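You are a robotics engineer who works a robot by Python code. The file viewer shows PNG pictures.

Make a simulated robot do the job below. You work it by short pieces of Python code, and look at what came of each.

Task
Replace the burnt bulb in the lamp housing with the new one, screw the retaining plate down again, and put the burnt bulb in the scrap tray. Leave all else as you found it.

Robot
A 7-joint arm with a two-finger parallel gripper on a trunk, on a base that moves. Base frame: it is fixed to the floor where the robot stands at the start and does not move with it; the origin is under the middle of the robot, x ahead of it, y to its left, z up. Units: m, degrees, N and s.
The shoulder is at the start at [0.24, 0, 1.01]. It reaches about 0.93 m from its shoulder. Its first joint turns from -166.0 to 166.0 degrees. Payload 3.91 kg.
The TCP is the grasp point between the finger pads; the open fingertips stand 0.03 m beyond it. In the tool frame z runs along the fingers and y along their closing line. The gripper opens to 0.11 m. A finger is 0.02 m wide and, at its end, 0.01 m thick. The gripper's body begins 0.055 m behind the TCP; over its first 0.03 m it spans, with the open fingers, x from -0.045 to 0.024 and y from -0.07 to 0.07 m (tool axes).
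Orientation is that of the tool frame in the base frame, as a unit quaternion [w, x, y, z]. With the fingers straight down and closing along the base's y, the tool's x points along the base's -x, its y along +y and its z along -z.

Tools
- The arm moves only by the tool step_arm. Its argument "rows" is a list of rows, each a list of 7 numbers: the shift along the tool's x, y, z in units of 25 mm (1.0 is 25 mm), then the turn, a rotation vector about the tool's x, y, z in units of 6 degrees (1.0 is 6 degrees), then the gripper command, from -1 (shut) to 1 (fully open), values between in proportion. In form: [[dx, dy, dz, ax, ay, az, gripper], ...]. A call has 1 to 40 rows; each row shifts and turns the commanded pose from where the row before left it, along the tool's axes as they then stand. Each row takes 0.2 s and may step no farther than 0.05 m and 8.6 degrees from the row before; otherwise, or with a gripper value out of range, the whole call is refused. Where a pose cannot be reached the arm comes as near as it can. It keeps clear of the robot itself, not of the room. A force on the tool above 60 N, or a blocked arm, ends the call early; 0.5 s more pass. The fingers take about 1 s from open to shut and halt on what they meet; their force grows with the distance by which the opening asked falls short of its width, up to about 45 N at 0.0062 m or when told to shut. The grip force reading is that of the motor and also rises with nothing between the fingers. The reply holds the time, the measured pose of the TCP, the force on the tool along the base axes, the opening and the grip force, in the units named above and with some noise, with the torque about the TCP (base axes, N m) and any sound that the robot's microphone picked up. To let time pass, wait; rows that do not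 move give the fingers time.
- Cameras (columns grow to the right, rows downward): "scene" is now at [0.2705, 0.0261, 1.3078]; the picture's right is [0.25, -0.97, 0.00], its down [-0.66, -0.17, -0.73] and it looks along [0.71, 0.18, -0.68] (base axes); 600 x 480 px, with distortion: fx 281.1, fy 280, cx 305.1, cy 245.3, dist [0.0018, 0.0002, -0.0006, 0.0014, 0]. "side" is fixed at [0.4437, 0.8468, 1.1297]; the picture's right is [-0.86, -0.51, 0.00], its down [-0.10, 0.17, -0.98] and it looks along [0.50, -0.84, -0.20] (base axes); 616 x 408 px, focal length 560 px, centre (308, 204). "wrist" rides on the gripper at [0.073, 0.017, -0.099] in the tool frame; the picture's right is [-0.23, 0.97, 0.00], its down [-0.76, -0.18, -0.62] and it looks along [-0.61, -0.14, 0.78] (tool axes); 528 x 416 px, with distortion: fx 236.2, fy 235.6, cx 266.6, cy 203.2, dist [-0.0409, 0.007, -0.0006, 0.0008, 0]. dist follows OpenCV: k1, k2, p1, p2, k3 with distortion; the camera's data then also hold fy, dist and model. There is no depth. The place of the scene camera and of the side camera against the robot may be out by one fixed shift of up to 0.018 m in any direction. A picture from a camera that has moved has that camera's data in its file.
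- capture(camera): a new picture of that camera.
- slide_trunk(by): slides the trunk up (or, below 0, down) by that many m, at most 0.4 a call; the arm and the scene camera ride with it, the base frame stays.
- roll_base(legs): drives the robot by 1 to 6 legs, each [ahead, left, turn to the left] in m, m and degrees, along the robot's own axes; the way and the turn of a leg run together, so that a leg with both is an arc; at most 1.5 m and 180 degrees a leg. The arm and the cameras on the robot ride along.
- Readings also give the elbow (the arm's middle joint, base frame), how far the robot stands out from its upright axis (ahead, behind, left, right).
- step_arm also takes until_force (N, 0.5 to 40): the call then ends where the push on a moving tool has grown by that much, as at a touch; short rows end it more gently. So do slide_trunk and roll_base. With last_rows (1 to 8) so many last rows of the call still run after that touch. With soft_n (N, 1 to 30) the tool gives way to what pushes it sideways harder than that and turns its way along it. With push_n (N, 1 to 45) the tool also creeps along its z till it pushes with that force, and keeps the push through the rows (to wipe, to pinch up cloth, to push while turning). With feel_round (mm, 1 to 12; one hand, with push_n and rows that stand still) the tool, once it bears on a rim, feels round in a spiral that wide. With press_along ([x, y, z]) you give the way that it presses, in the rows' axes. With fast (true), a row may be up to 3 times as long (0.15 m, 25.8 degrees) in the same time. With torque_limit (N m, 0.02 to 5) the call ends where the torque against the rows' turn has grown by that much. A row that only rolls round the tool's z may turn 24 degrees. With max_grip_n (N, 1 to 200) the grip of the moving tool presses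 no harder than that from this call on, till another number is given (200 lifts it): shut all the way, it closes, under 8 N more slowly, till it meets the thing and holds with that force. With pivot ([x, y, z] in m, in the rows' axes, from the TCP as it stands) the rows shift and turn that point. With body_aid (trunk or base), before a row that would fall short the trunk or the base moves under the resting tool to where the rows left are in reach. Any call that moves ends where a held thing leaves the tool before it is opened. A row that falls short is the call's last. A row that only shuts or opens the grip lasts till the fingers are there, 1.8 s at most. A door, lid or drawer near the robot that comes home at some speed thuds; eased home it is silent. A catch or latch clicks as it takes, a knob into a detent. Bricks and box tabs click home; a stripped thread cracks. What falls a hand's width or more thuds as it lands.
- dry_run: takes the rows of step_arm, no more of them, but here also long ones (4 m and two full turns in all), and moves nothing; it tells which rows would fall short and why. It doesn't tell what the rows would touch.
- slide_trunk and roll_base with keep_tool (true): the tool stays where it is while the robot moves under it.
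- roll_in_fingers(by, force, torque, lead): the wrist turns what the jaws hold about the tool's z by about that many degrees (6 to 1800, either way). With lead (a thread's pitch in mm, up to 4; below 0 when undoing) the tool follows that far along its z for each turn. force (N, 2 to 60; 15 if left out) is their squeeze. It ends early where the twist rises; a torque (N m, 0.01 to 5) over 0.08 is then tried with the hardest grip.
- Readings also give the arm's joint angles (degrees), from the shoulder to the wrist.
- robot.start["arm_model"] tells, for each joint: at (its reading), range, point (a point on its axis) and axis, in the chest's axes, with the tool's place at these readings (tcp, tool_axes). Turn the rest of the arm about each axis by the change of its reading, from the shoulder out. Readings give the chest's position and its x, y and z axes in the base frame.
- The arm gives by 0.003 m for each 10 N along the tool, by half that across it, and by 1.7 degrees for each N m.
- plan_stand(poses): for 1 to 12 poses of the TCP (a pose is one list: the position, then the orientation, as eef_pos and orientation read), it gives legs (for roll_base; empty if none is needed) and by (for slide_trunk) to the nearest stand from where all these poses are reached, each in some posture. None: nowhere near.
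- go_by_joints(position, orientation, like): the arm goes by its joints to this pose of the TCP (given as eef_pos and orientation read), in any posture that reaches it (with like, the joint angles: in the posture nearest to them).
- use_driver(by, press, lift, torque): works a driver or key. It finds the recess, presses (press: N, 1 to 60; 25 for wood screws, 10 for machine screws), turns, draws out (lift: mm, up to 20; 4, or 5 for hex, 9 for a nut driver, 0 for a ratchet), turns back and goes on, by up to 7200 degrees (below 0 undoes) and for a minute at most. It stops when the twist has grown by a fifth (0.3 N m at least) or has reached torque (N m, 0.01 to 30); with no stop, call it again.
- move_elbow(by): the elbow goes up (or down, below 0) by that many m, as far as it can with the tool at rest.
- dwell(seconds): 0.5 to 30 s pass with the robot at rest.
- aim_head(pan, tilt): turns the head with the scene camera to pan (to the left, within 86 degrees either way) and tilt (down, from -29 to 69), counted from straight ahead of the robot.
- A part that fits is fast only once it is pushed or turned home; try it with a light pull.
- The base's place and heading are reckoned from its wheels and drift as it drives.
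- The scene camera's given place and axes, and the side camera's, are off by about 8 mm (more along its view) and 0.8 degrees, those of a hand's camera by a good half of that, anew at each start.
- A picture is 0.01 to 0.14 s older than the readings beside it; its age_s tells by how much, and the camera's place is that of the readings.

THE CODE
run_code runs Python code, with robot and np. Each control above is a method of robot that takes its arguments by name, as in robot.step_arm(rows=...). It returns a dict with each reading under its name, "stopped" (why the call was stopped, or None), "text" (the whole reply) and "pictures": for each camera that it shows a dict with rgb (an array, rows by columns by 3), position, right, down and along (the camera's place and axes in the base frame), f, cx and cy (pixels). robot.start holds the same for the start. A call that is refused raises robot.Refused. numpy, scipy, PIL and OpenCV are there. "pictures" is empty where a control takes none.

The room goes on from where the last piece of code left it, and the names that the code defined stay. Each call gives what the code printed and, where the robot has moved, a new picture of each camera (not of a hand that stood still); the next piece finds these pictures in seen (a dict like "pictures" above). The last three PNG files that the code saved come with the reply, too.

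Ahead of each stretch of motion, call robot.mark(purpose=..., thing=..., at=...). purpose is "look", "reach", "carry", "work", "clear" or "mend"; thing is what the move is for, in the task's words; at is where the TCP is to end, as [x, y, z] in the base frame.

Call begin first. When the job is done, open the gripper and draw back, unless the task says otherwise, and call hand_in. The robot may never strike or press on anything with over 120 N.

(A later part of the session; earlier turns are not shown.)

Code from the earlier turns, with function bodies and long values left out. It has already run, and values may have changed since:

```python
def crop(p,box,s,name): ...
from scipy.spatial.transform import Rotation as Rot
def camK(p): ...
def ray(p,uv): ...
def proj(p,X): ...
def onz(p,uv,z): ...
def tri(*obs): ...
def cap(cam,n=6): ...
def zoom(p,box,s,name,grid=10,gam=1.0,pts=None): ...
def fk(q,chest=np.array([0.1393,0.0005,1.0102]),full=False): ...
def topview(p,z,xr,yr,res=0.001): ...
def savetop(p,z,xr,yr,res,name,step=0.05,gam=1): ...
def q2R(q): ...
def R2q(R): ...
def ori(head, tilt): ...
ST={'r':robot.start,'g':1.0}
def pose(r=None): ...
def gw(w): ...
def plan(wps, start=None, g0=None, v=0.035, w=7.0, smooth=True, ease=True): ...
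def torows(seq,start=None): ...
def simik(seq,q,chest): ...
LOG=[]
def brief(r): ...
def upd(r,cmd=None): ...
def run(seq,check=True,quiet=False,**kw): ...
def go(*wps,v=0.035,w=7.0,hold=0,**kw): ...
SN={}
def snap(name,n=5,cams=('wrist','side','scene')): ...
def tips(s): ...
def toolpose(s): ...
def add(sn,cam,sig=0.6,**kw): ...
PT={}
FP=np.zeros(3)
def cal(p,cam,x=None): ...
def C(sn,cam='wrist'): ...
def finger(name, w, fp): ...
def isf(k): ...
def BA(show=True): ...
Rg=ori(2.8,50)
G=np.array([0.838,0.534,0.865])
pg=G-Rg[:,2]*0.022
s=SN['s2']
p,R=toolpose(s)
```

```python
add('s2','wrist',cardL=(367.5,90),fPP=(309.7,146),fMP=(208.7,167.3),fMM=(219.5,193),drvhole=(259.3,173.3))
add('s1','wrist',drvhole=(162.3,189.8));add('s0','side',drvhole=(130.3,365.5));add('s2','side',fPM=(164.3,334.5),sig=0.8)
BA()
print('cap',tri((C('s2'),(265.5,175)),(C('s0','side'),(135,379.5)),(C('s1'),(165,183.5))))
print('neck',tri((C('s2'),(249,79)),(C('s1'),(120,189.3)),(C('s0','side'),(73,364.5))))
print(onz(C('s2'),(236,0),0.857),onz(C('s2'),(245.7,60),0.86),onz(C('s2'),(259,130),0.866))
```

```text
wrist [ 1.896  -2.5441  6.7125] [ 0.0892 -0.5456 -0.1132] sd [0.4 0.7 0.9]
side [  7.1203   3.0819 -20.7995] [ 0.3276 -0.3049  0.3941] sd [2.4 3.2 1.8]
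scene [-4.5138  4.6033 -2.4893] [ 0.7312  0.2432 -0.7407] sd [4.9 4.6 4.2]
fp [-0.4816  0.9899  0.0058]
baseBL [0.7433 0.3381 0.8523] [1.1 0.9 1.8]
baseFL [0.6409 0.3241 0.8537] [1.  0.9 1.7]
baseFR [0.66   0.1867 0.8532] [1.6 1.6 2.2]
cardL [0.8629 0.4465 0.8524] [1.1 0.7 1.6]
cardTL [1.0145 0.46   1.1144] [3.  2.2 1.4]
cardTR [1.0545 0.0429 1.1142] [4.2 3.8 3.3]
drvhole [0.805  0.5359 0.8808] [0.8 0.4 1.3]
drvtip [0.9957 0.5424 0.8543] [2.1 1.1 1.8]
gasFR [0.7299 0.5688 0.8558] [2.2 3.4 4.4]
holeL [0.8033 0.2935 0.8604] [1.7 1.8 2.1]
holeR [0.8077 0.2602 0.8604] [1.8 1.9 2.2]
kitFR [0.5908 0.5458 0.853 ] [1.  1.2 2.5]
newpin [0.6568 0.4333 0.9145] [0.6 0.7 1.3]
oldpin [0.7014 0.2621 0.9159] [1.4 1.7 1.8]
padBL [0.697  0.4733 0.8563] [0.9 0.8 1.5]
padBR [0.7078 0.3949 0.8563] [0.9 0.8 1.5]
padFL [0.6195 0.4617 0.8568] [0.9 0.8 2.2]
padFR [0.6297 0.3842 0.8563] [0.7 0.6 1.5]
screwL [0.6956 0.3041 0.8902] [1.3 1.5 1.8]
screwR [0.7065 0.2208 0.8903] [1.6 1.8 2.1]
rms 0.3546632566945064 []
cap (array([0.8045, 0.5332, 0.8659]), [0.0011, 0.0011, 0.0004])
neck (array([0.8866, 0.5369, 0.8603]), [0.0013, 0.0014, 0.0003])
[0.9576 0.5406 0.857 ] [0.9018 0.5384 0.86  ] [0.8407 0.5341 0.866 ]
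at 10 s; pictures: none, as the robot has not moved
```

```python
pg=np.array([0.8255,0.5342,0.8835])
robot.mark(purpose='reach',thing='screwdriver',at=list(pg))
go((pg,Rg,None),v=0.018)
r=go((pg,Rg,-1),hold=2)
s=snap('s3')
```

```text
t 11.1 stop: None | p [0.8238 0.533  0.8829] z [ 0.639   0.0288 -0.7687] x [0.7677 0.0385 0.6397] | F [-0.6, -0.3, 0.0] T [0.03, -0.01, 0.0] | w 0.0578 gf 0.0 | q [-31.1, 85.4, -106.0, 37.5, 59.8, -64.2, -100.6] elbow [0.5281, 0.2133, 1.1184] trunk [-0.665, 0.017]
   >> joints allow a turn about the tool's z of: [280.0, -70.0]
   err [-1.7 -1.2 -0.6] [-0.1532  0.2259 -0.0484]
t 12.4 stop: None | p [0.8234 0.5334 0.8836] z [ 0.6405  0.0288 -0.7674] x [0.7665 0.0384 0.6411] | F [-0.5, 0.5, 1.0] T [0.03, 0.0, 0.01] | w 0.0325 gf 45.1 | q [-31.2, 85.4, -106.0, 37.4, 59.7, -64.1, -100.7] elbow [0.5281, 0.2133, 1.1184] trunk [-0.671, 0.011]
   >> mean force: [0.14, 0.22, 0.18]
   >> joints allow a turn about the tool's z of: [280.0, -70.0]
   err [-2.1 -0.8  0.1] [-0.1506  0.1182 -0.0494]
at 12 s; pictures: scene, wrist, side
```

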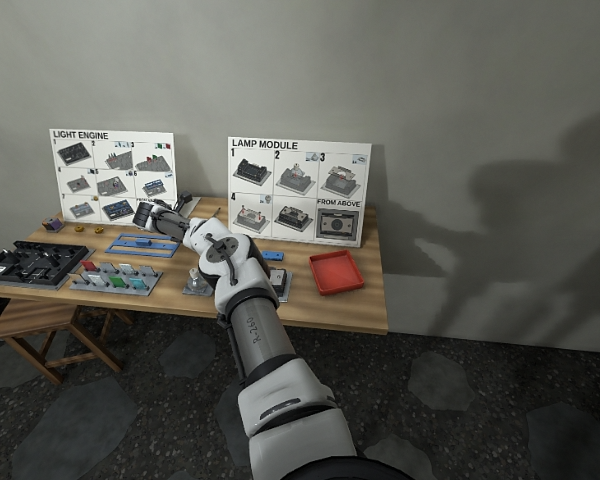

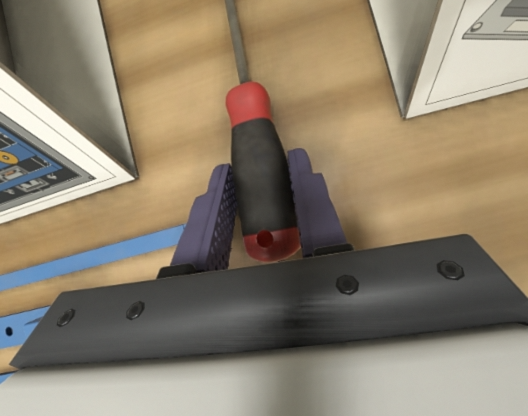

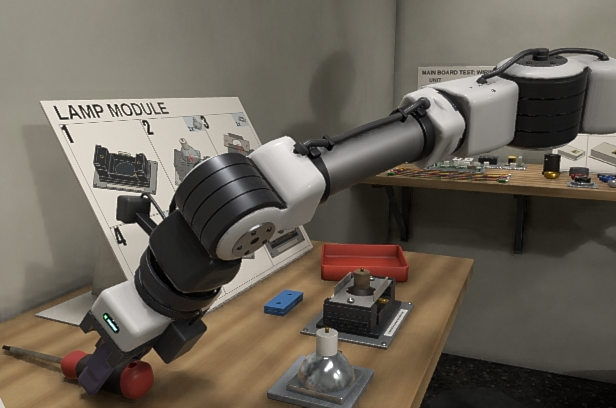

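```python
HEAD=8.4;hd=np.array([np.cos(np.radians(HEAD)),np.sin(np.radians(HEAD)),0]);EDGE=np.array([0.572,0.499,0.851]);Z=np.array([0,0,1.])
PG0=pg.copy();RG0=Rg.copy()
pe=EDGE+hd*0.023;pe[2]=pg[2];Re=ori(HEAD,50)
robot.mark(purpose='carry',thing='screwdriver',at=list(pe))
seq=plan([(pg+np.array([-0.015,-0.003,0.06]),None,None),(pe+hd*0.015+Z*0.06,Re,None),(pe+Z*0.008,Re,None)],v=0.03)
Rh=ori(HEAD,3.7);ph=EDGE+hd*0.025+Z*0.0145
t=seq+plan([(ph,Rh,None)],start=(pe+Z*0.008,Re))
print(robot.dry_run(rows=torows(t))['text'])
run(seq);s=snap('s4')
```

```text
every row is in reach
t 15.6 stop: None | p [0.5926 0.502  0.8905] z [ 0.6328  0.0917 -0.7688] x [0.7614 0.1069 0.6394] | F [-0.4, 0.1, -0.3] T [0.0, 0.04, 0.02] | w 0.0325 gf 44.9 | q [-20.0, 91.8, -108.2, 93.7, 52.4, -85.3, -66.8] elbow [0.5673, 0.1557, 1.1618] trunk [-0.665, 0.017]
   >> joints allow a turn about the tool's z of: [300.0, -110.0]
   err [-2.1533 -0.3599 -1.    ] [ 0.0861  0.2659 -0.3055]
at 16 s; pictures: scene, wrist, side
```

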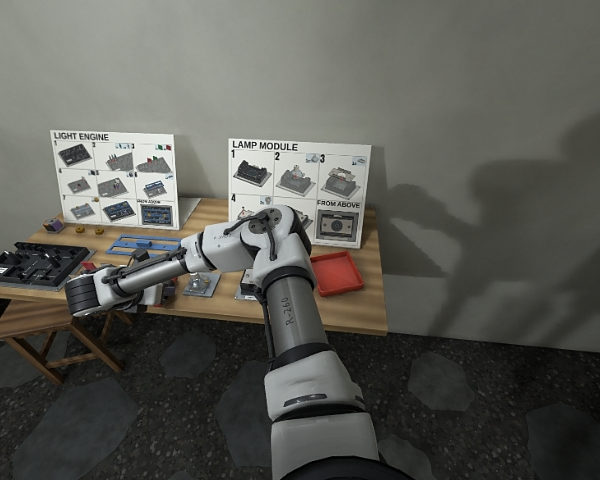

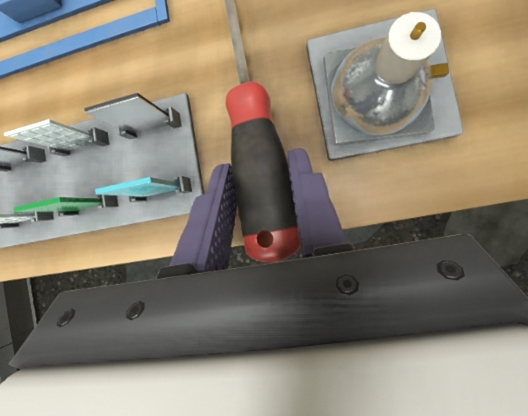

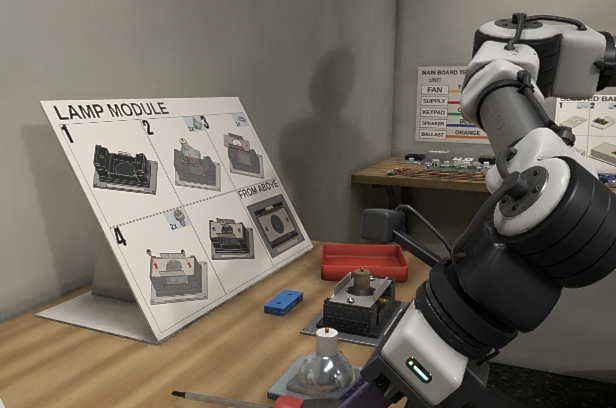

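```python
zoom(SN['s4']['wrist'],(295,0,475,170),7,'a.png')
zoom(SN['s4']['wrist'],(80,0,330,280),4,'b.png')
r=go((pe-Z*0.001,Re,None),v=0.002,until_force=3)
```

```text
t 17.2 stop: None | p [0.5919 0.5019 0.8847] z [ 0.633   0.0898 -0.7689] x [0.7614 0.1076 0.6393] | F [0.1, -0.7, -0.8] T [0.01, -0.01, 0.02] | w 0.0322 gf 44.6 | q [-20.2, 91.1, -108.7, 93.4, 51.7, -85.1, -66.4] elbow [0.5668, 0.1542, 1.155] trunk [-0.676, 0.006]
   >> joints allow a turn about the tool's z of: [300.0, -120.0]
   err [-2.8533 -0.4599  2.2   ] [-0.0213  0.258  -0.3446]
at 17 s; pictures: scene, wrist, side, a.png, b.png
```

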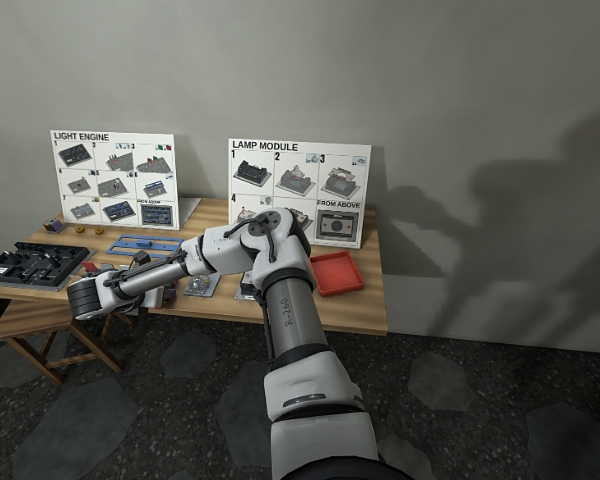

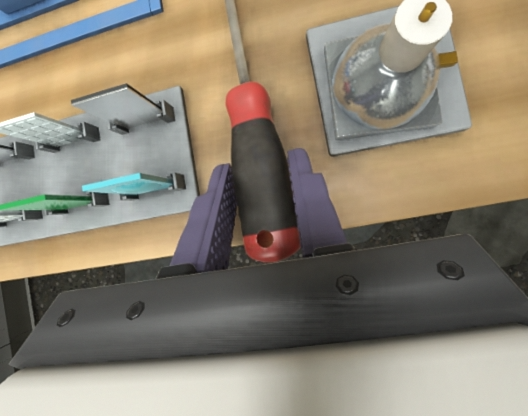

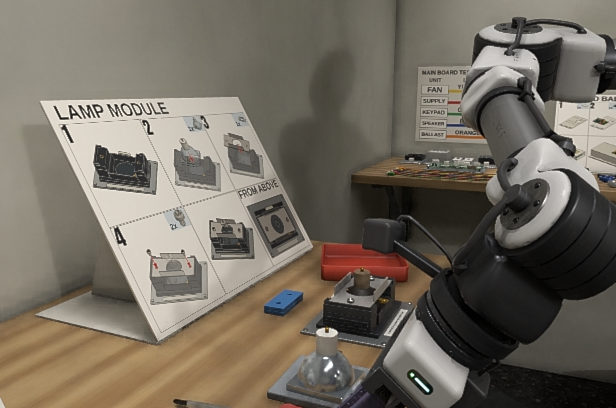

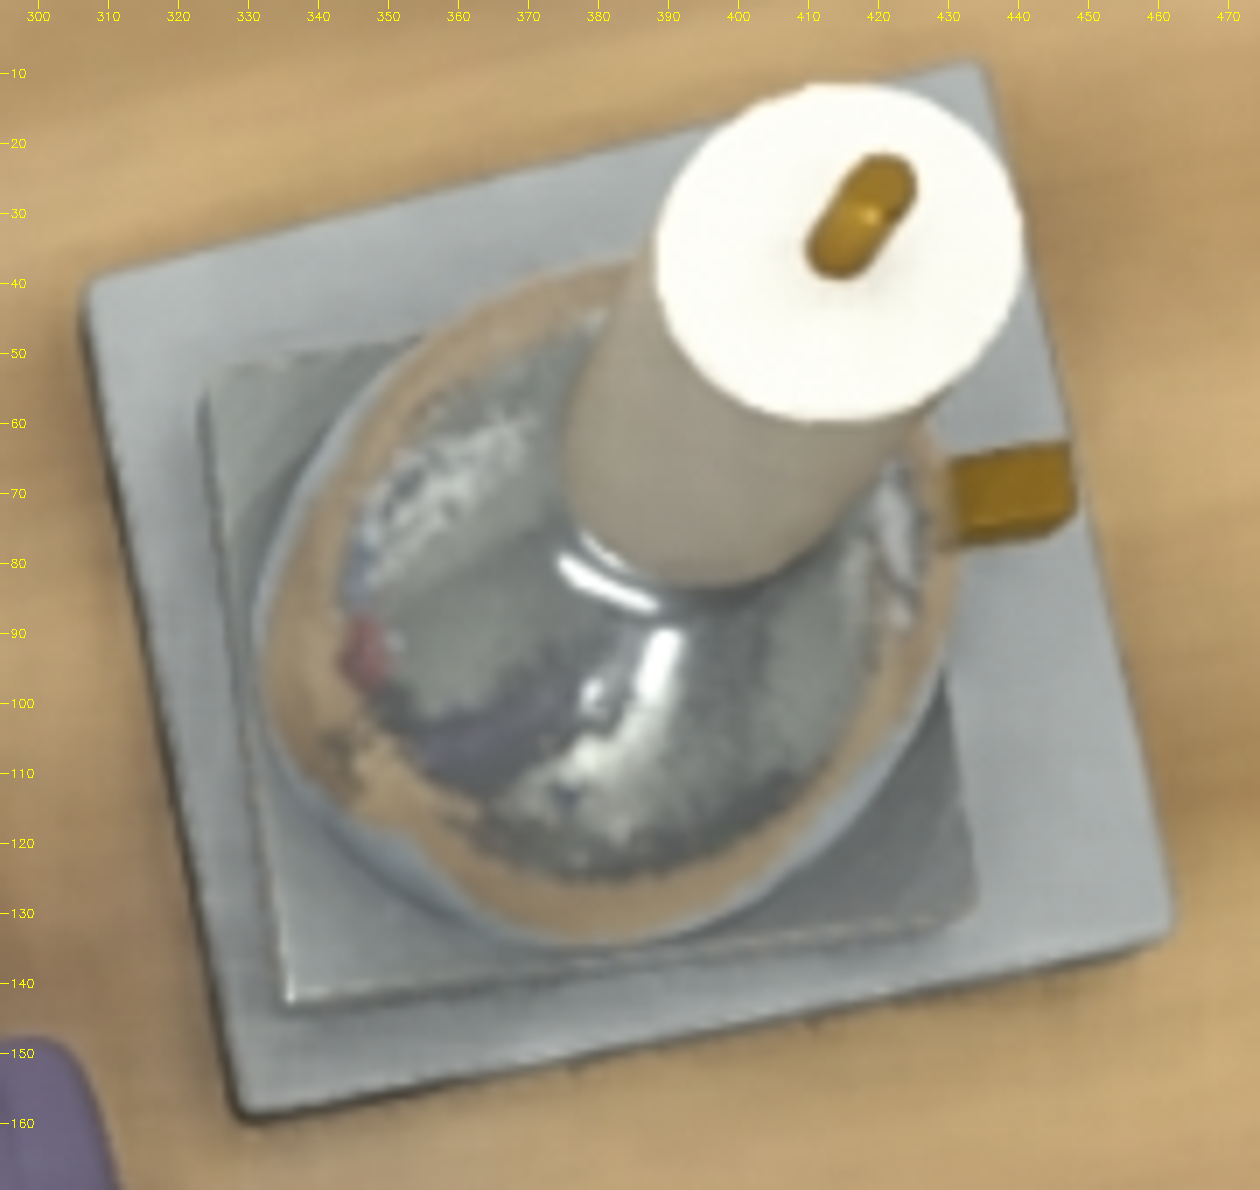

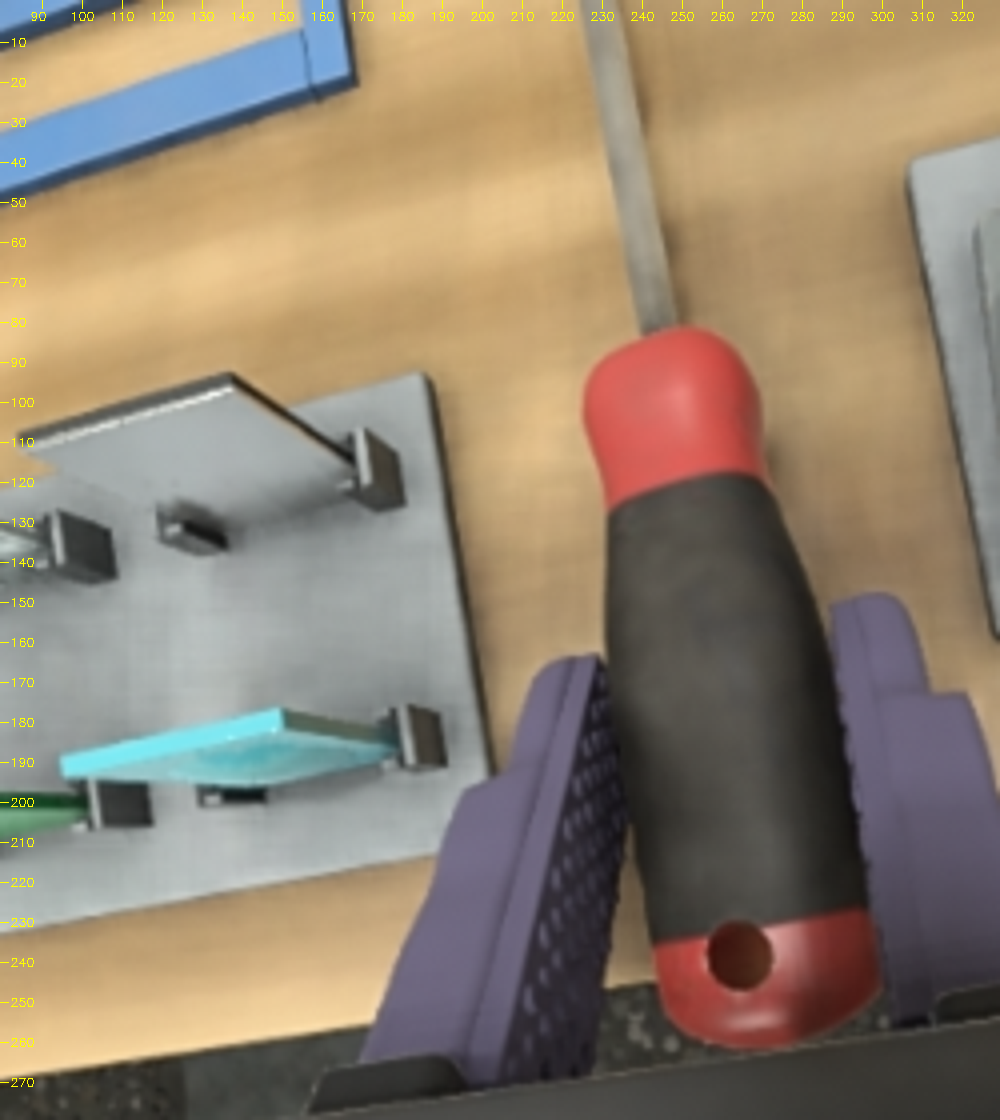

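```python
def meas(n=12):
    p,R=toolpose({'wrist':cap('wrist',n)});return p,R
def rebase(n=12):
    ST['cmd']=meas(n);return ST['cmd']
for n in ('s2','s3','s4'): print(n,toolpose(SN[n])[0],SN[n]['cmd'][0])
for i in range(3): print(meas()[0],ST['cmd'][0])
add('s4','wrist',padBL=(307,40),padBR=(434.3,8),padFR=(463,132.3),padFL=(329,158.5),newpin=(420.7,25.7),gasFR=(167.5,17.7),fPP=(287.3,150.7),fMP=(229.3,163.3))
BA()
c4=C('s4');print([onz(c4,uv,0.851) for uv in [(80,269),(170,256),(230,245.5)]])
print('hole now',onz(c4,(264.5,238.5),0.8808+toolpose(SN['s4'])[0][2]-toolpose(SN['s3'])[0][2]))
```

```text
s2 [0.7835 0.5299 0.9281] [0.7854 0.5314 0.9278]
s3 [0.8247 0.5324 0.8839] [0.8255 0.5342 0.8835]
s4 [0.5939 0.5002 0.8918] [0.5948 0.5024 0.8915]
[0.5928 0.5011 0.8834] [0.5948 0.5024 0.8825]
[0.5928 0.5011 0.8834] [0.5948 0.5024 0.8825]
[0.5928 0.5011 0.8834] [0.5948 0.5024 0.8825]
wrist [ 1.905  -1.9204  6.6534] [ 0.0312 -0.5247 -0.1247] sd [0.4 0.5 0.7]
side [  7.8314   1.949  -19.767 ] [ 0.3555 -0.2345  0.4634] sd [2.3 2.6 1.6]
scene [-4.2784  2.6067 -1.9199] [ 0.8109  0.2864 -0.6203] sd [4.8 4.3 4.1]
fp [-0.593   0.8571 -0.8853]
baseBL [0.7431 0.3382 0.8535] [0.9 0.8 1.4]
baseFL [0.6409 0.324  0.8547] [1.  0.9 1.4]
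baseFR [0.6601 0.1868 0.8542] [1.6 1.5 1.9]
cardL [0.8622 0.4467 0.8532] [0.9 0.6 1.3]
cardTL [1.0135 0.4605 1.1148] [2.8 2.1 1.2]
cardTR [1.0542 0.0443 1.1146] [4.  3.5 2.9]
drvhole [0.8045 0.5357 0.8819] [0.6 0.4 0.9]
drvtip [0.9953 0.5421 0.8549] [1.8 1.  1.5]
gasFR [0.7304 0.5699 0.8541] [1.7 1.3 2. ]
holeL [0.8031 0.2937 0.8615] [1.7 1.7 1.8]
holeR [0.8075 0.2605 0.8614] [1.8 1.8 1.9]
kitFR [0.5909 0.5456 0.8534] [1.  1.2 2.2]
newpin [0.6567 0.4334 0.9155] [0.6 0.4 0.8]
oldpin [0.7015 0.2623 0.917 ] [1.4 1.6 1.6]
padBL [0.6971 0.4722 0.8572] [0.7 0.4 1. ]
padBR [0.7078 0.3947 0.8577] [0.8 0.6 1. ]
padFL [0.6195 0.4618 0.857 ] [0.6 0.3 1.5]
padFR [0.63   0.3837 0.8578] [0.6 0.5 1.1]
screwL [0.6956 0.3041 0.8913] [1.2 1.5 1.5]
screwR [0.7066 0.221  0.8914] [1.6 1.8 1.8]
rms 0.44137909597413216 []
[array([0.5479, 0.6508, 0.851 ]), array([0.558 , 0.5743, 0.851 ]), array([0.5651, 0.5295, 0.851 ])]
hole now [0.5747 0.4997 0.8886]
at 17 s; pictures: none, as the robot has not moved
```

```python
def meas(n=1):
    return toolpose({'wrist':robot.capture(camera='wrist')['pictures']['wrist']})
def rebase():
    ST['cmd']=meas();return ST['cmd']
def brief2():
    p,R=meas();c=ST.get('cmd')
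    print('   true p',p,'z',R[:,2],'x',R[:,0], '' if c is None else ('err',((p-c[0])*1000).round(1),np.degrees(Rot.from_matrix(R@c[1].T).as_rotvec()).round(2)))
p,R=rebase();PE50=(p.copy(),R.copy())
hh=np.degrees(np.arctan2(R[1,2],R[0,2]));print(hh)
robot.mark(purpose='reach',thing='screwdriver',at=list(p*[1,1,0]+hd*0.004+Z*0.8675))
seq=[[p,R,gw(0.045)]]*2
ths=[48,44,38,32,26,20,14,9,6,4.4]
for th in ths:
    t=np.radians(th);q=p+hd*0.004*(50-th)/45.6;q[2]=0.852+0.0033+0.03*np.sin(t)+0.01*np.cos(t)
    seq.append([q,ori(HEAD,th),gw(0.045)])
run(seq);brief2();s=snap('s5')
```

```text
8.06564658028506
t 20.3 stop: None | p [0.5983 0.503  0.868 ] z [ 0.9857  0.1491 -0.0781] x [0.0769 0.0143 0.9969] | F [0.5, -0.1, -0.5] T [0.04, 0.02, 0.0] | w 0.0454 gf 0.1 | q [-34.8, 88.6, -131.0, 88.8, 19.9, -106.0, -45.2] elbow [0.5199, 0.2262, 1.1176] trunk [-0.676, 0.006]
   >> joints allow a turn about the tool's z of: [270.0, -140.0]
   err [1.5461 1.3608 0.4279] [-0.1609  0.059   0.2104]
   true p [0.5965 0.5018 0.8682] z [ 0.9853  0.1529 -0.0762] x [0.0747 0.0158 0.9971] ('err', array([-0.3,  0.1,  0.6]), array([-0.23, -0.06,  0.44]))
at 20 s; pictures: scene, wrist, side
```

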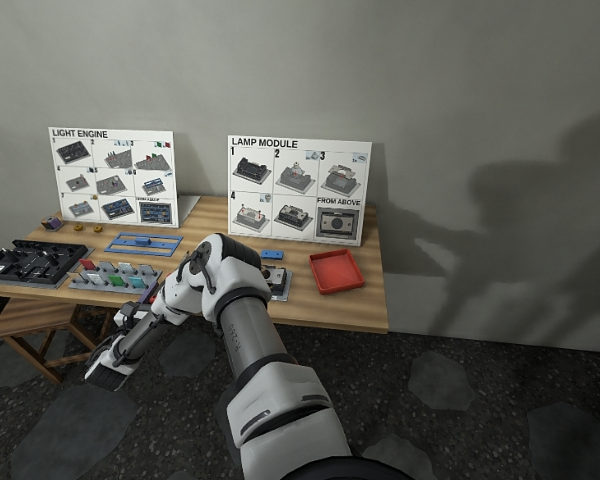

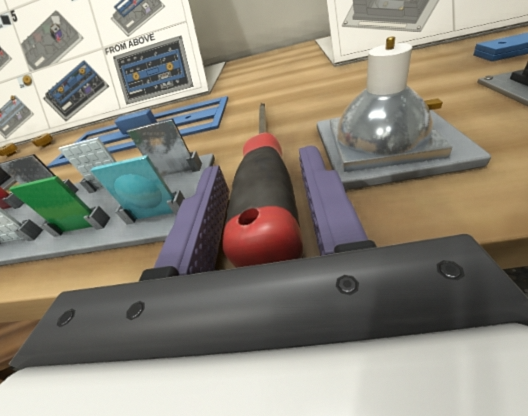

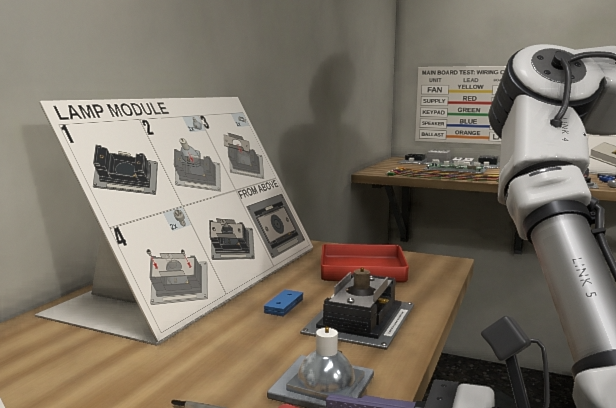

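```python
s=SN['s5'];p,R=toolpose(s);c=C('s5');d=C('s5','side')
ax=[p+R[:,2]*t for t in (-0.02,0,0.03,0.07,0.12,0.169)]
zoom(s['wrist'],(190,90,340,275),6,'a.png',pts=proj(c,ax))
zoom(s['wrist'],(300,20,528,200),5,'b.png',pts=proj(c,[PT[k] for k in ('padBL','padFL','padFR','newpin','cardL','baseBL')]))
zoom(s['side'],(160,380,340,408),7,'c.png',pts=proj(d,ax))
```

```text
at 20 s; pictures: a.png, b.png, c.png
```

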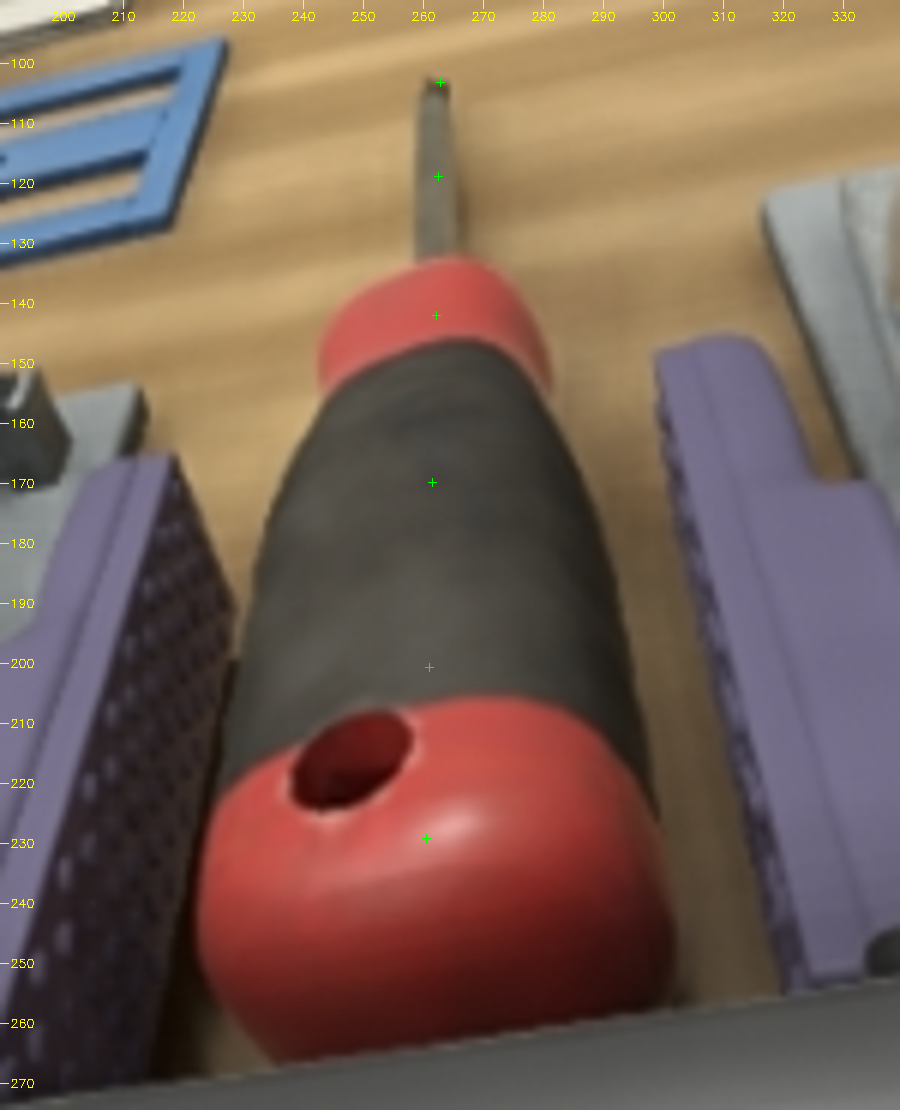

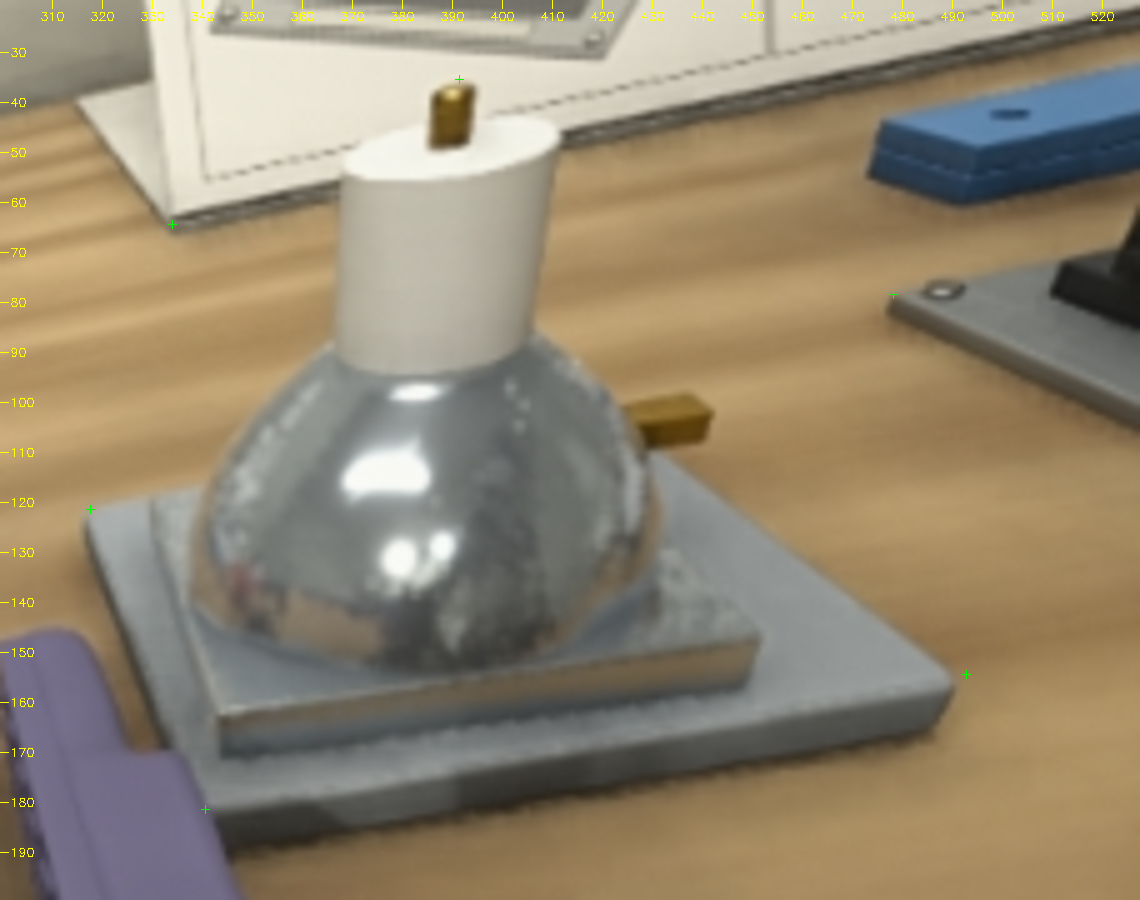

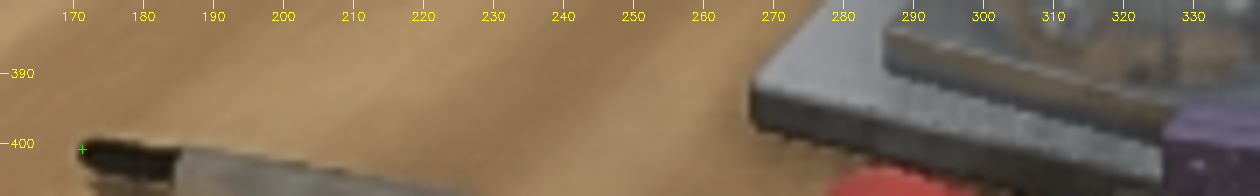

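```python
add('s5','wrist',padBL=(317,122.5),padFR=(490.5,156),newpin=(390.5,37.3),cardL=(334,64.5),baseBL=(477.5,79.3),holeL=(501.5,42.3),gasFR=(218.3,125.5),fPP=(298.5,148.5),fMP=(218,165.3))
BA(False)
PH=meas()
robot.mark(purpose='reach',thing='screwdriver',at=list(PH[0]))
r=go((None,None,-1),hold=3,max_grip_n=200)
s=snap('s6');L=0.169
p,R=rebase();PH=(p.copy(),R.copy());tip0=p+R[:,2]*L
def tipplan(wps,L=0.169,start=None,**kw):
    p,R=start or ST['cmd'] or pose();sq=plan(wps,start=(p+R[:,2]*L,R),**kw)
    return [[a-b[:,2]*L,b,g] for a,b,g in sq]
tgt=np.array([0.6956,0.3041,0.935])
seq=tipplan([(tip0+Z*0.05,ori(HEAD,6),None),(np.array([0.77,0.51,0.955]),ori(HEAD,25),None),(np.array([0.73,0.40,0.965]),ori(HEAD,65),None),(tgt+Z*0.015,ori(HEAD,90),None),(tgt,ori(HEAD,90),None)],v=0.022,w=6)
print(len(seq),robot.dry_run(rows=torows(seq))['text'])
o=simik(seq,ST['r']['joint angles'],np.array(ST['r']['chest position']));print([(a[0].round(0),round(a[1],3)) for a in o[::4]])
```

```text
t 21.7 stop: None | p [0.5984 0.503  0.8683] z [ 0.9851  0.1547 -0.0753] x [0.074  0.0143 0.9972] | F [-0.6, 0.2, -0.3] T [0.01, 0.04, 0.02] | w 0.0325 gf 44.9 | q [-34.8, 88.6, -131.0, 88.8, 19.9, -106.0, -45.2] elbow [0.5199, 0.2262, 1.1176] trunk [-0.667, 0.016]
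   >> mean force: [0.09, -0.14, 0.08]
   >> joints allow a turn about the tool's z of: [270.0, -140.0]
   err [1.6461 1.3608 0.7279] [-0.1366 -0.1016  0.5338]
20 every row is in reach
[(array([ -34.,   90., -130.,   91.,   21., -106.,  -46.]), np.float64(0.0)), (array([ -24.,  103., -116.,  102.,   35., -101.,  -56.]), np.float64(0.0)), (array([ -8., 108., -96., 106.,  59., -93., -73.]), np.float64(0.0)), (array([  3., 108., -83.,  99.,  82., -93., -92.]), np.float64(0.0)), (array([  10.,  104.,  -79.,   89.,   99.,  -99., -107.]), np.float64(0.0))]
at 22 s; pictures: scene, wrist, side
```

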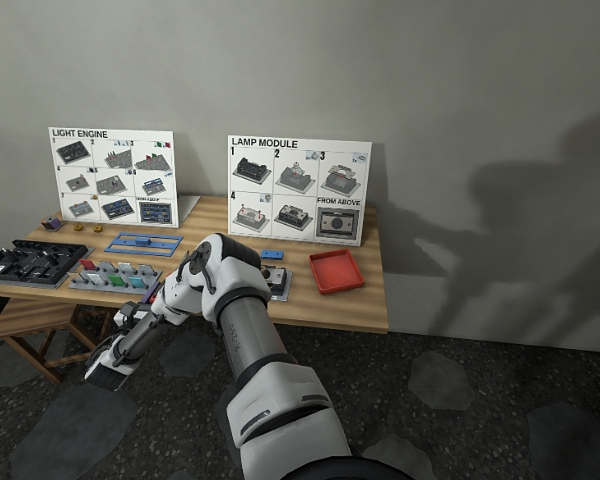

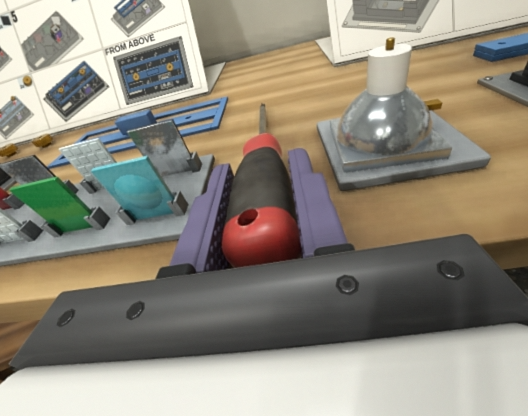

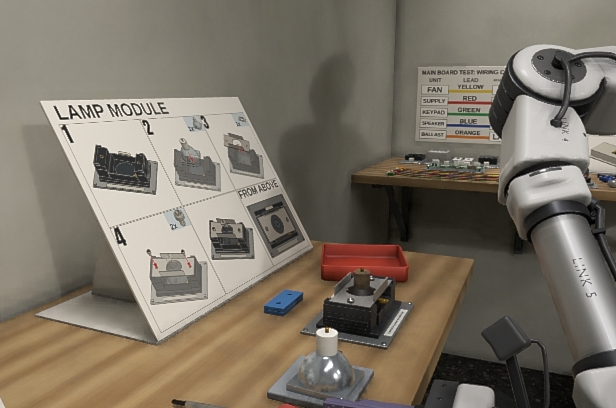

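```python
seq=tipplan([(tip0+Z*0.05,ori(HEAD,6),None),(np.array([0.77,0.51,0.955]),ori(HEAD,25),None),(np.array([0.73,0.40,0.965]),ori(HEAD-15,65),None),(tgt+Z*0.012,ori(-45,90),None),(tgt,ori(-50,90),None)],v=0.022,w=6)
robot.mark(purpose='carry',thing='screwdriver',at=list(seq[-1][0]))
run(seq);brief2();s=snap('s7')
p,R=toolpose(s);c=C('s7');d=C('s7','side')
ax=[p+R[:,2]*t for t in (0.07,0.12,0.169)]+[PT['screwL'],PT['screwR']]
zoom(s['wrist'],(200,30,370,160),7,'a.png',pts=proj(c,ax))
zoom(s['side'],(310,150,400,320),6,'b.png',pts=proj(d,ax))
```

```text
t 23.6 stop: stopped in row 8: the held thing left the tool; the commanded pose is now the measured one | p [0.616  0.4898 1.0134] z [ 0.9126  0.1334 -0.3865] x [0.3829 0.0527 0.9223] | F [-0.5, 0.3, 0.1] T [0.01, 0.03, -0.01] | w 0.0 gf 34.5 | q [-20.4, 104.5, -111.4, 103.2, 39.3, -97.9, -60.0] elbow [0.5578, 0.1532, 1.2327] trunk [-0.666, 0.017]
   >> joints allow a turn about the tool's z of: [300.0, -120.0]
   >> stopped in row 8: the held thing left the tool; the commanded pose is now the measured one
   err [-79.6 185.7 -90.6] [-24.7809 -65.4007  51.077 ]
   true p [0.6166 0.4893 1.0132] z [ 0.9128  0.1351 -0.3853] x [0.3814 0.0548 0.9228]
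at 24 s; pictures: scene, wrist, side, a.png, b.png
```

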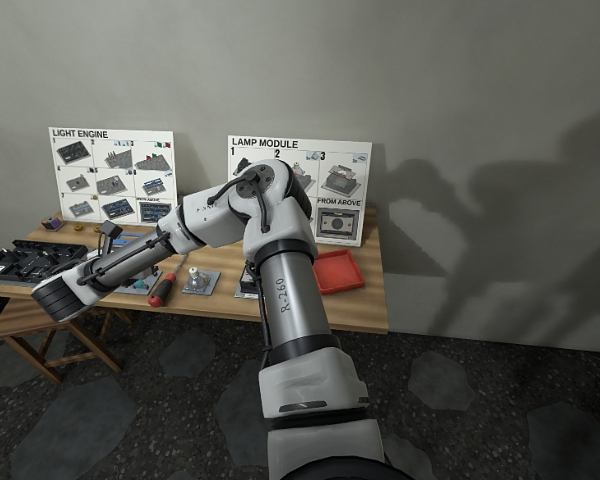

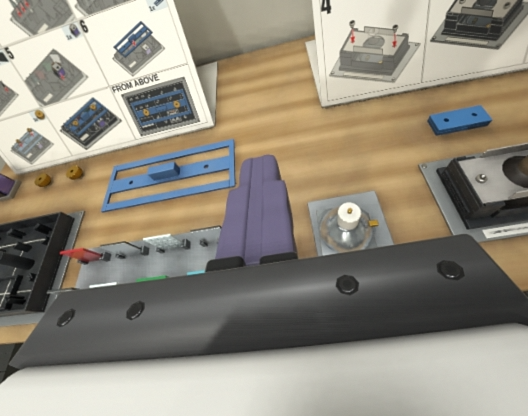

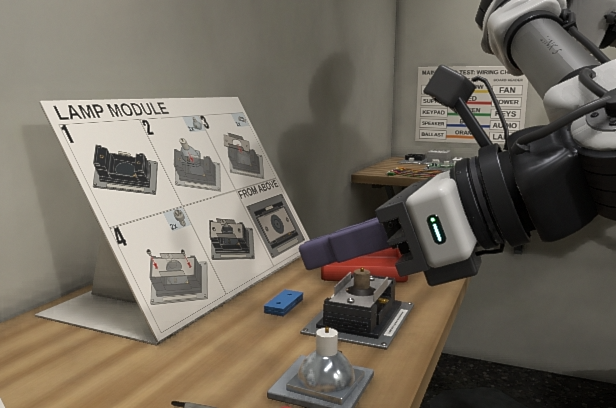

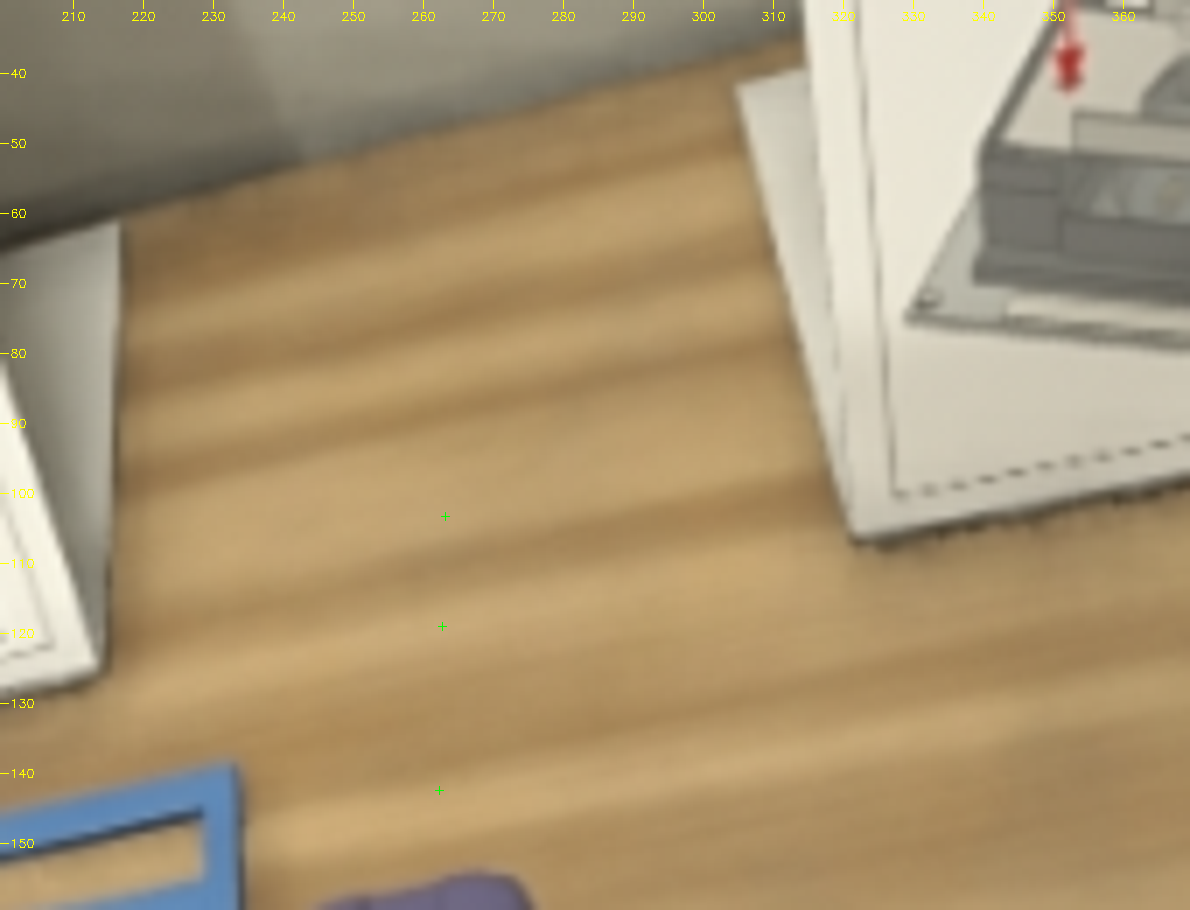

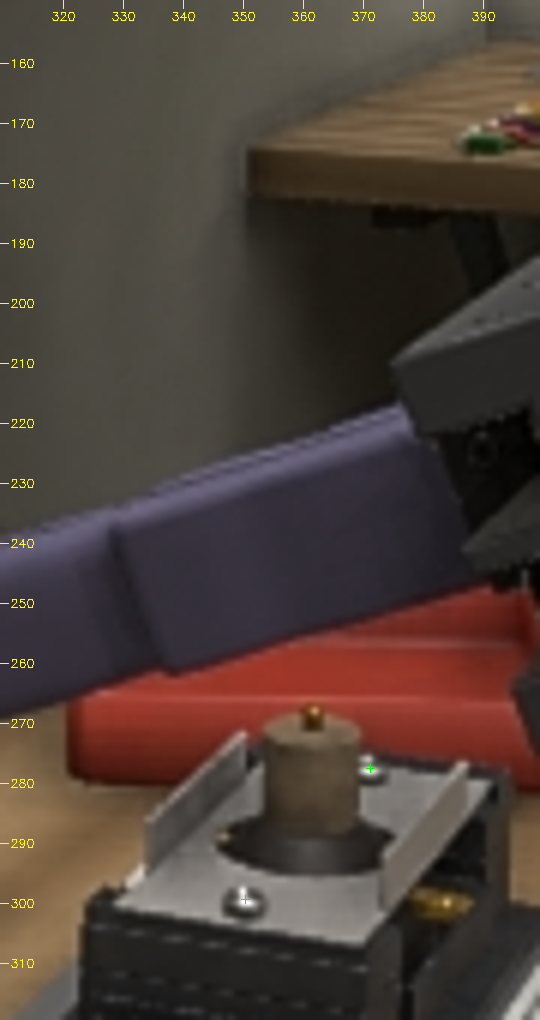

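```python
print(LOG[-1]['text'])
zoom(SN['s7']['scene'],(120,235,230,325),10,'a.png')
a=np.vstack([SN[k]['side']['rgb'][385:408,160:340] for k in ('s5','s6','s7')])
zoom(a,(0,0,180,69),7,'b.png')
zoom(SN['s6']['wrist'],(190,90,340,275),6,'c.png')
c=C('s7','scene');p,R=PH
print(proj(c,[p+R[:,2]*t for t in (-0.037,0,0.073,0.169)]))
for row in torows(seq,start=PH)[:10]: print(np.round(row,2))
```

```text
time_s: 23.6
eef_pos: [0.616, 0.4898, 1.0134]
orientation: [-0.041, 0.83, 0.059, 0.552]
ft_force: [-0.5, 0.3, 0.1]
wrist_torque: [0.01, 0.03, -0.01]
width: 0.0
gripper_force: 34.5
joint angles: [-20.4, 104.5, -111.4, 103.2, 39.3, -97.9, -60.0]
elbow: [0.5578, 0.1532, 1.2327]
joints allow a turn about the tool's z of: [300.0, -120.0]
trunk travel left (down, up): [-0.666, 0.017]
robot x, y, heading: [0.0004, -0.0007, 0.0]
stands out: [0.649, 0.34, 0.539, 0.34]
chest position: [0.1391, 0.0011, 1.1533]
chest axes: [[1.0, 0.0001, 0.0], [-0.0001, 1.0, -0.0001], [0.0, 0.0001, 1.0]]
head pan, tilt: [14.6, 42.8]
stopped in row 8: the held thing left the tool; the commanded pose is now the measured one
[[153.9732 304.1031]
 [161.3752 292.735 ]
 [174.389  272.7489]
 [188.8903 250.4802]]
[ 0.56 -0.01 -0.04 -0.01 -0.06  0.01 -1.  ]
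[ 0.85 -0.01 -0.06 -0.03 -0.12  0.02 -1.  ]
[ 0.99  0.06 -0.05 -0.02 -0.29  0.02 -1.  ]
[ 1.35  0.19 -0.   -0.   -0.98 -0.   -1.  ]
[ 1.31  0.23 -0.05 -0.   -0.98  0.   -1.  ]
[ 1.17  0.29 -0.14  0.   -0.98 -0.   -1.  ]
[ 0.71  0.33 -0.25 -0.24 -0.92  0.24 -1.  ]
[ 0.56  0.41 -0.25 -0.25 -0.92  0.25 -1.  ]
[ 0.55  0.42 -0.22 -0.25 -0.92  0.25 -1.  ]
[ 0.54  0.43 -0.2  -0.25 -0.92  0.25 -1.  ]
at 24 s; pictures: a.png, b.png, c.png
```

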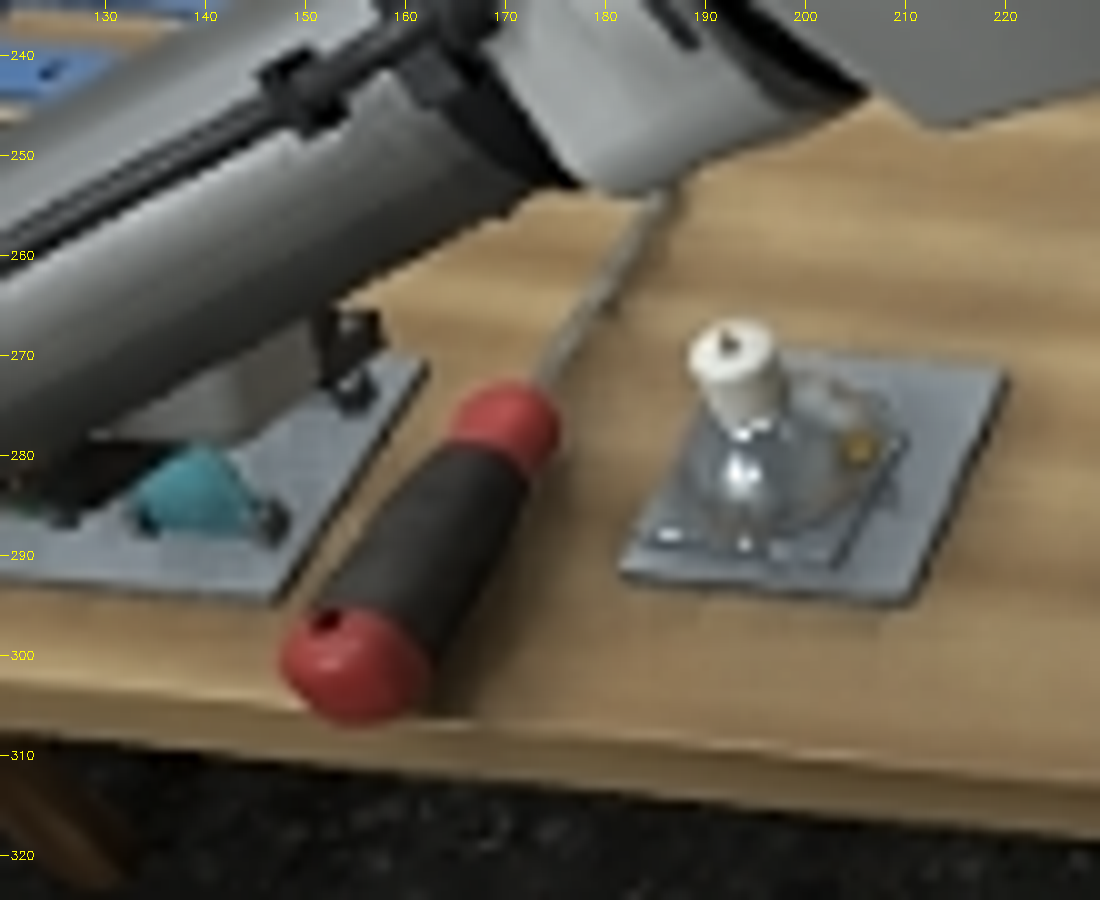

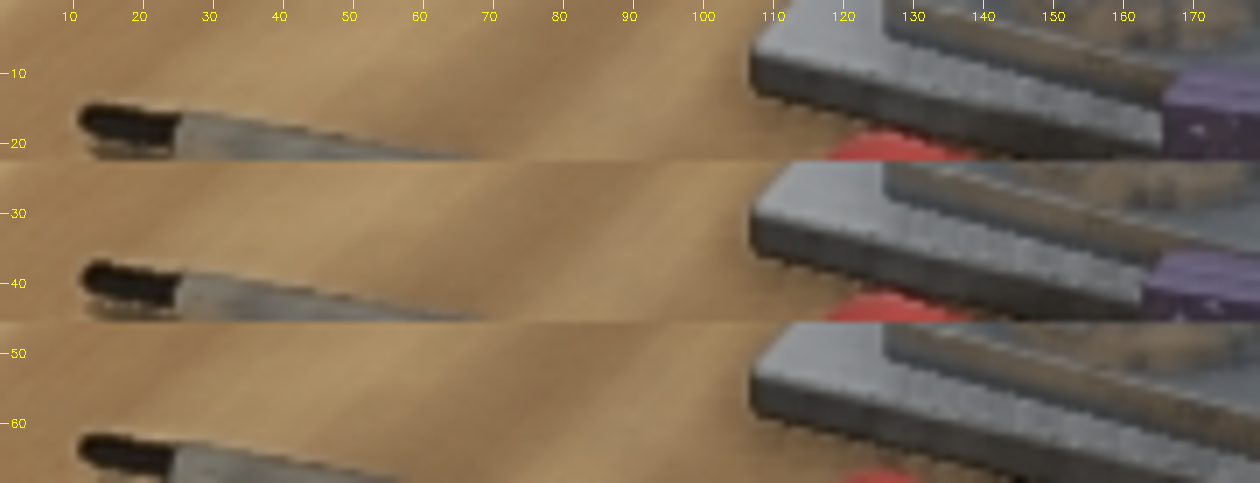

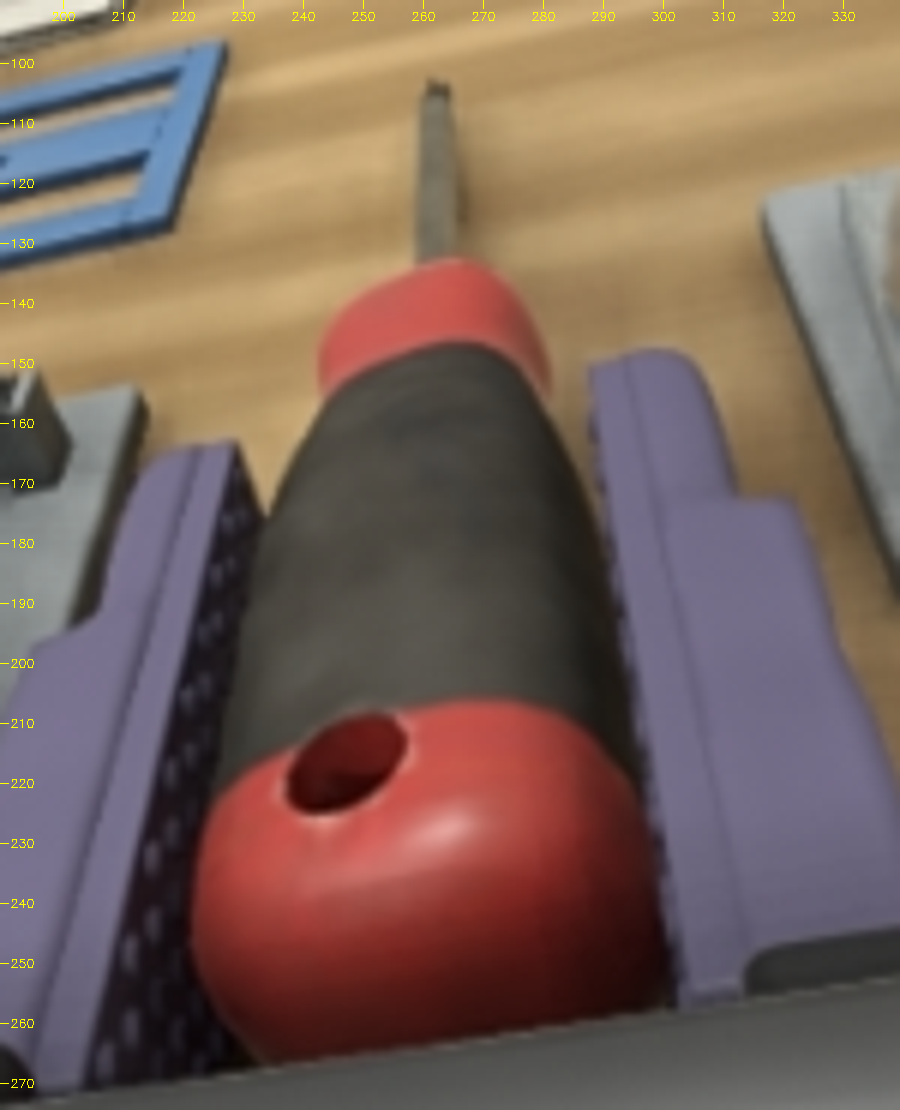

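```python
rebase()
p,R=PH;Rh=ori(HEAD+0.3,4.4)
pa=p+hd*0.005+Z*0.03
robot.mark(purpose='mend',thing='screwdriver',at=list(p+hd*0.005))
go((pa+Z*0.04,ori(HEAD,10),gw(0.05)),(pa,Rh,gw(0.05)),v=0.025,w=5);brief2();s=snap('s8')
c=C('s8');ax=[p+R[:,2]*t for t in (-0.02,0,0.03,0.07,0.12,0.169)]
zoom(s['wrist'],(190,100,340,285),6,'a.png',pts=proj(c,ax))
```

```text
t 25.3 stop: None | p [0.5996 0.5013 0.8974] z [ 0.9857  0.1479 -0.0804] x [0.0802 0.0074 0.9967] | F [0.5, 1.0, -1.3] T [-0.03, 0.01, 0.01] | w 0.0502 gf 0.0 | q [-33.1, 91.7, -128.7, 91.9, 20.9, -106.5, -47.0] elbow [0.527, 0.223, 1.1392] trunk [-0.666, 0.017]
   >> joints allow a turn about the tool's z of: [280.0, -140.0]
   err [-1.8926 -1.1879 -1.0605] [ 0.2273  0.2505 -0.1864]
   true p [0.5999 0.5018 0.8971] z [ 0.9854  0.1492 -0.0819] x [0.0815 0.0092 0.9966] ('err', array([-1.6, -0.7, -1.4]), array([ 0.13,  0.32, -0.1 ]))
at 25 s; pictures: scene, wrist, side, a.png
```

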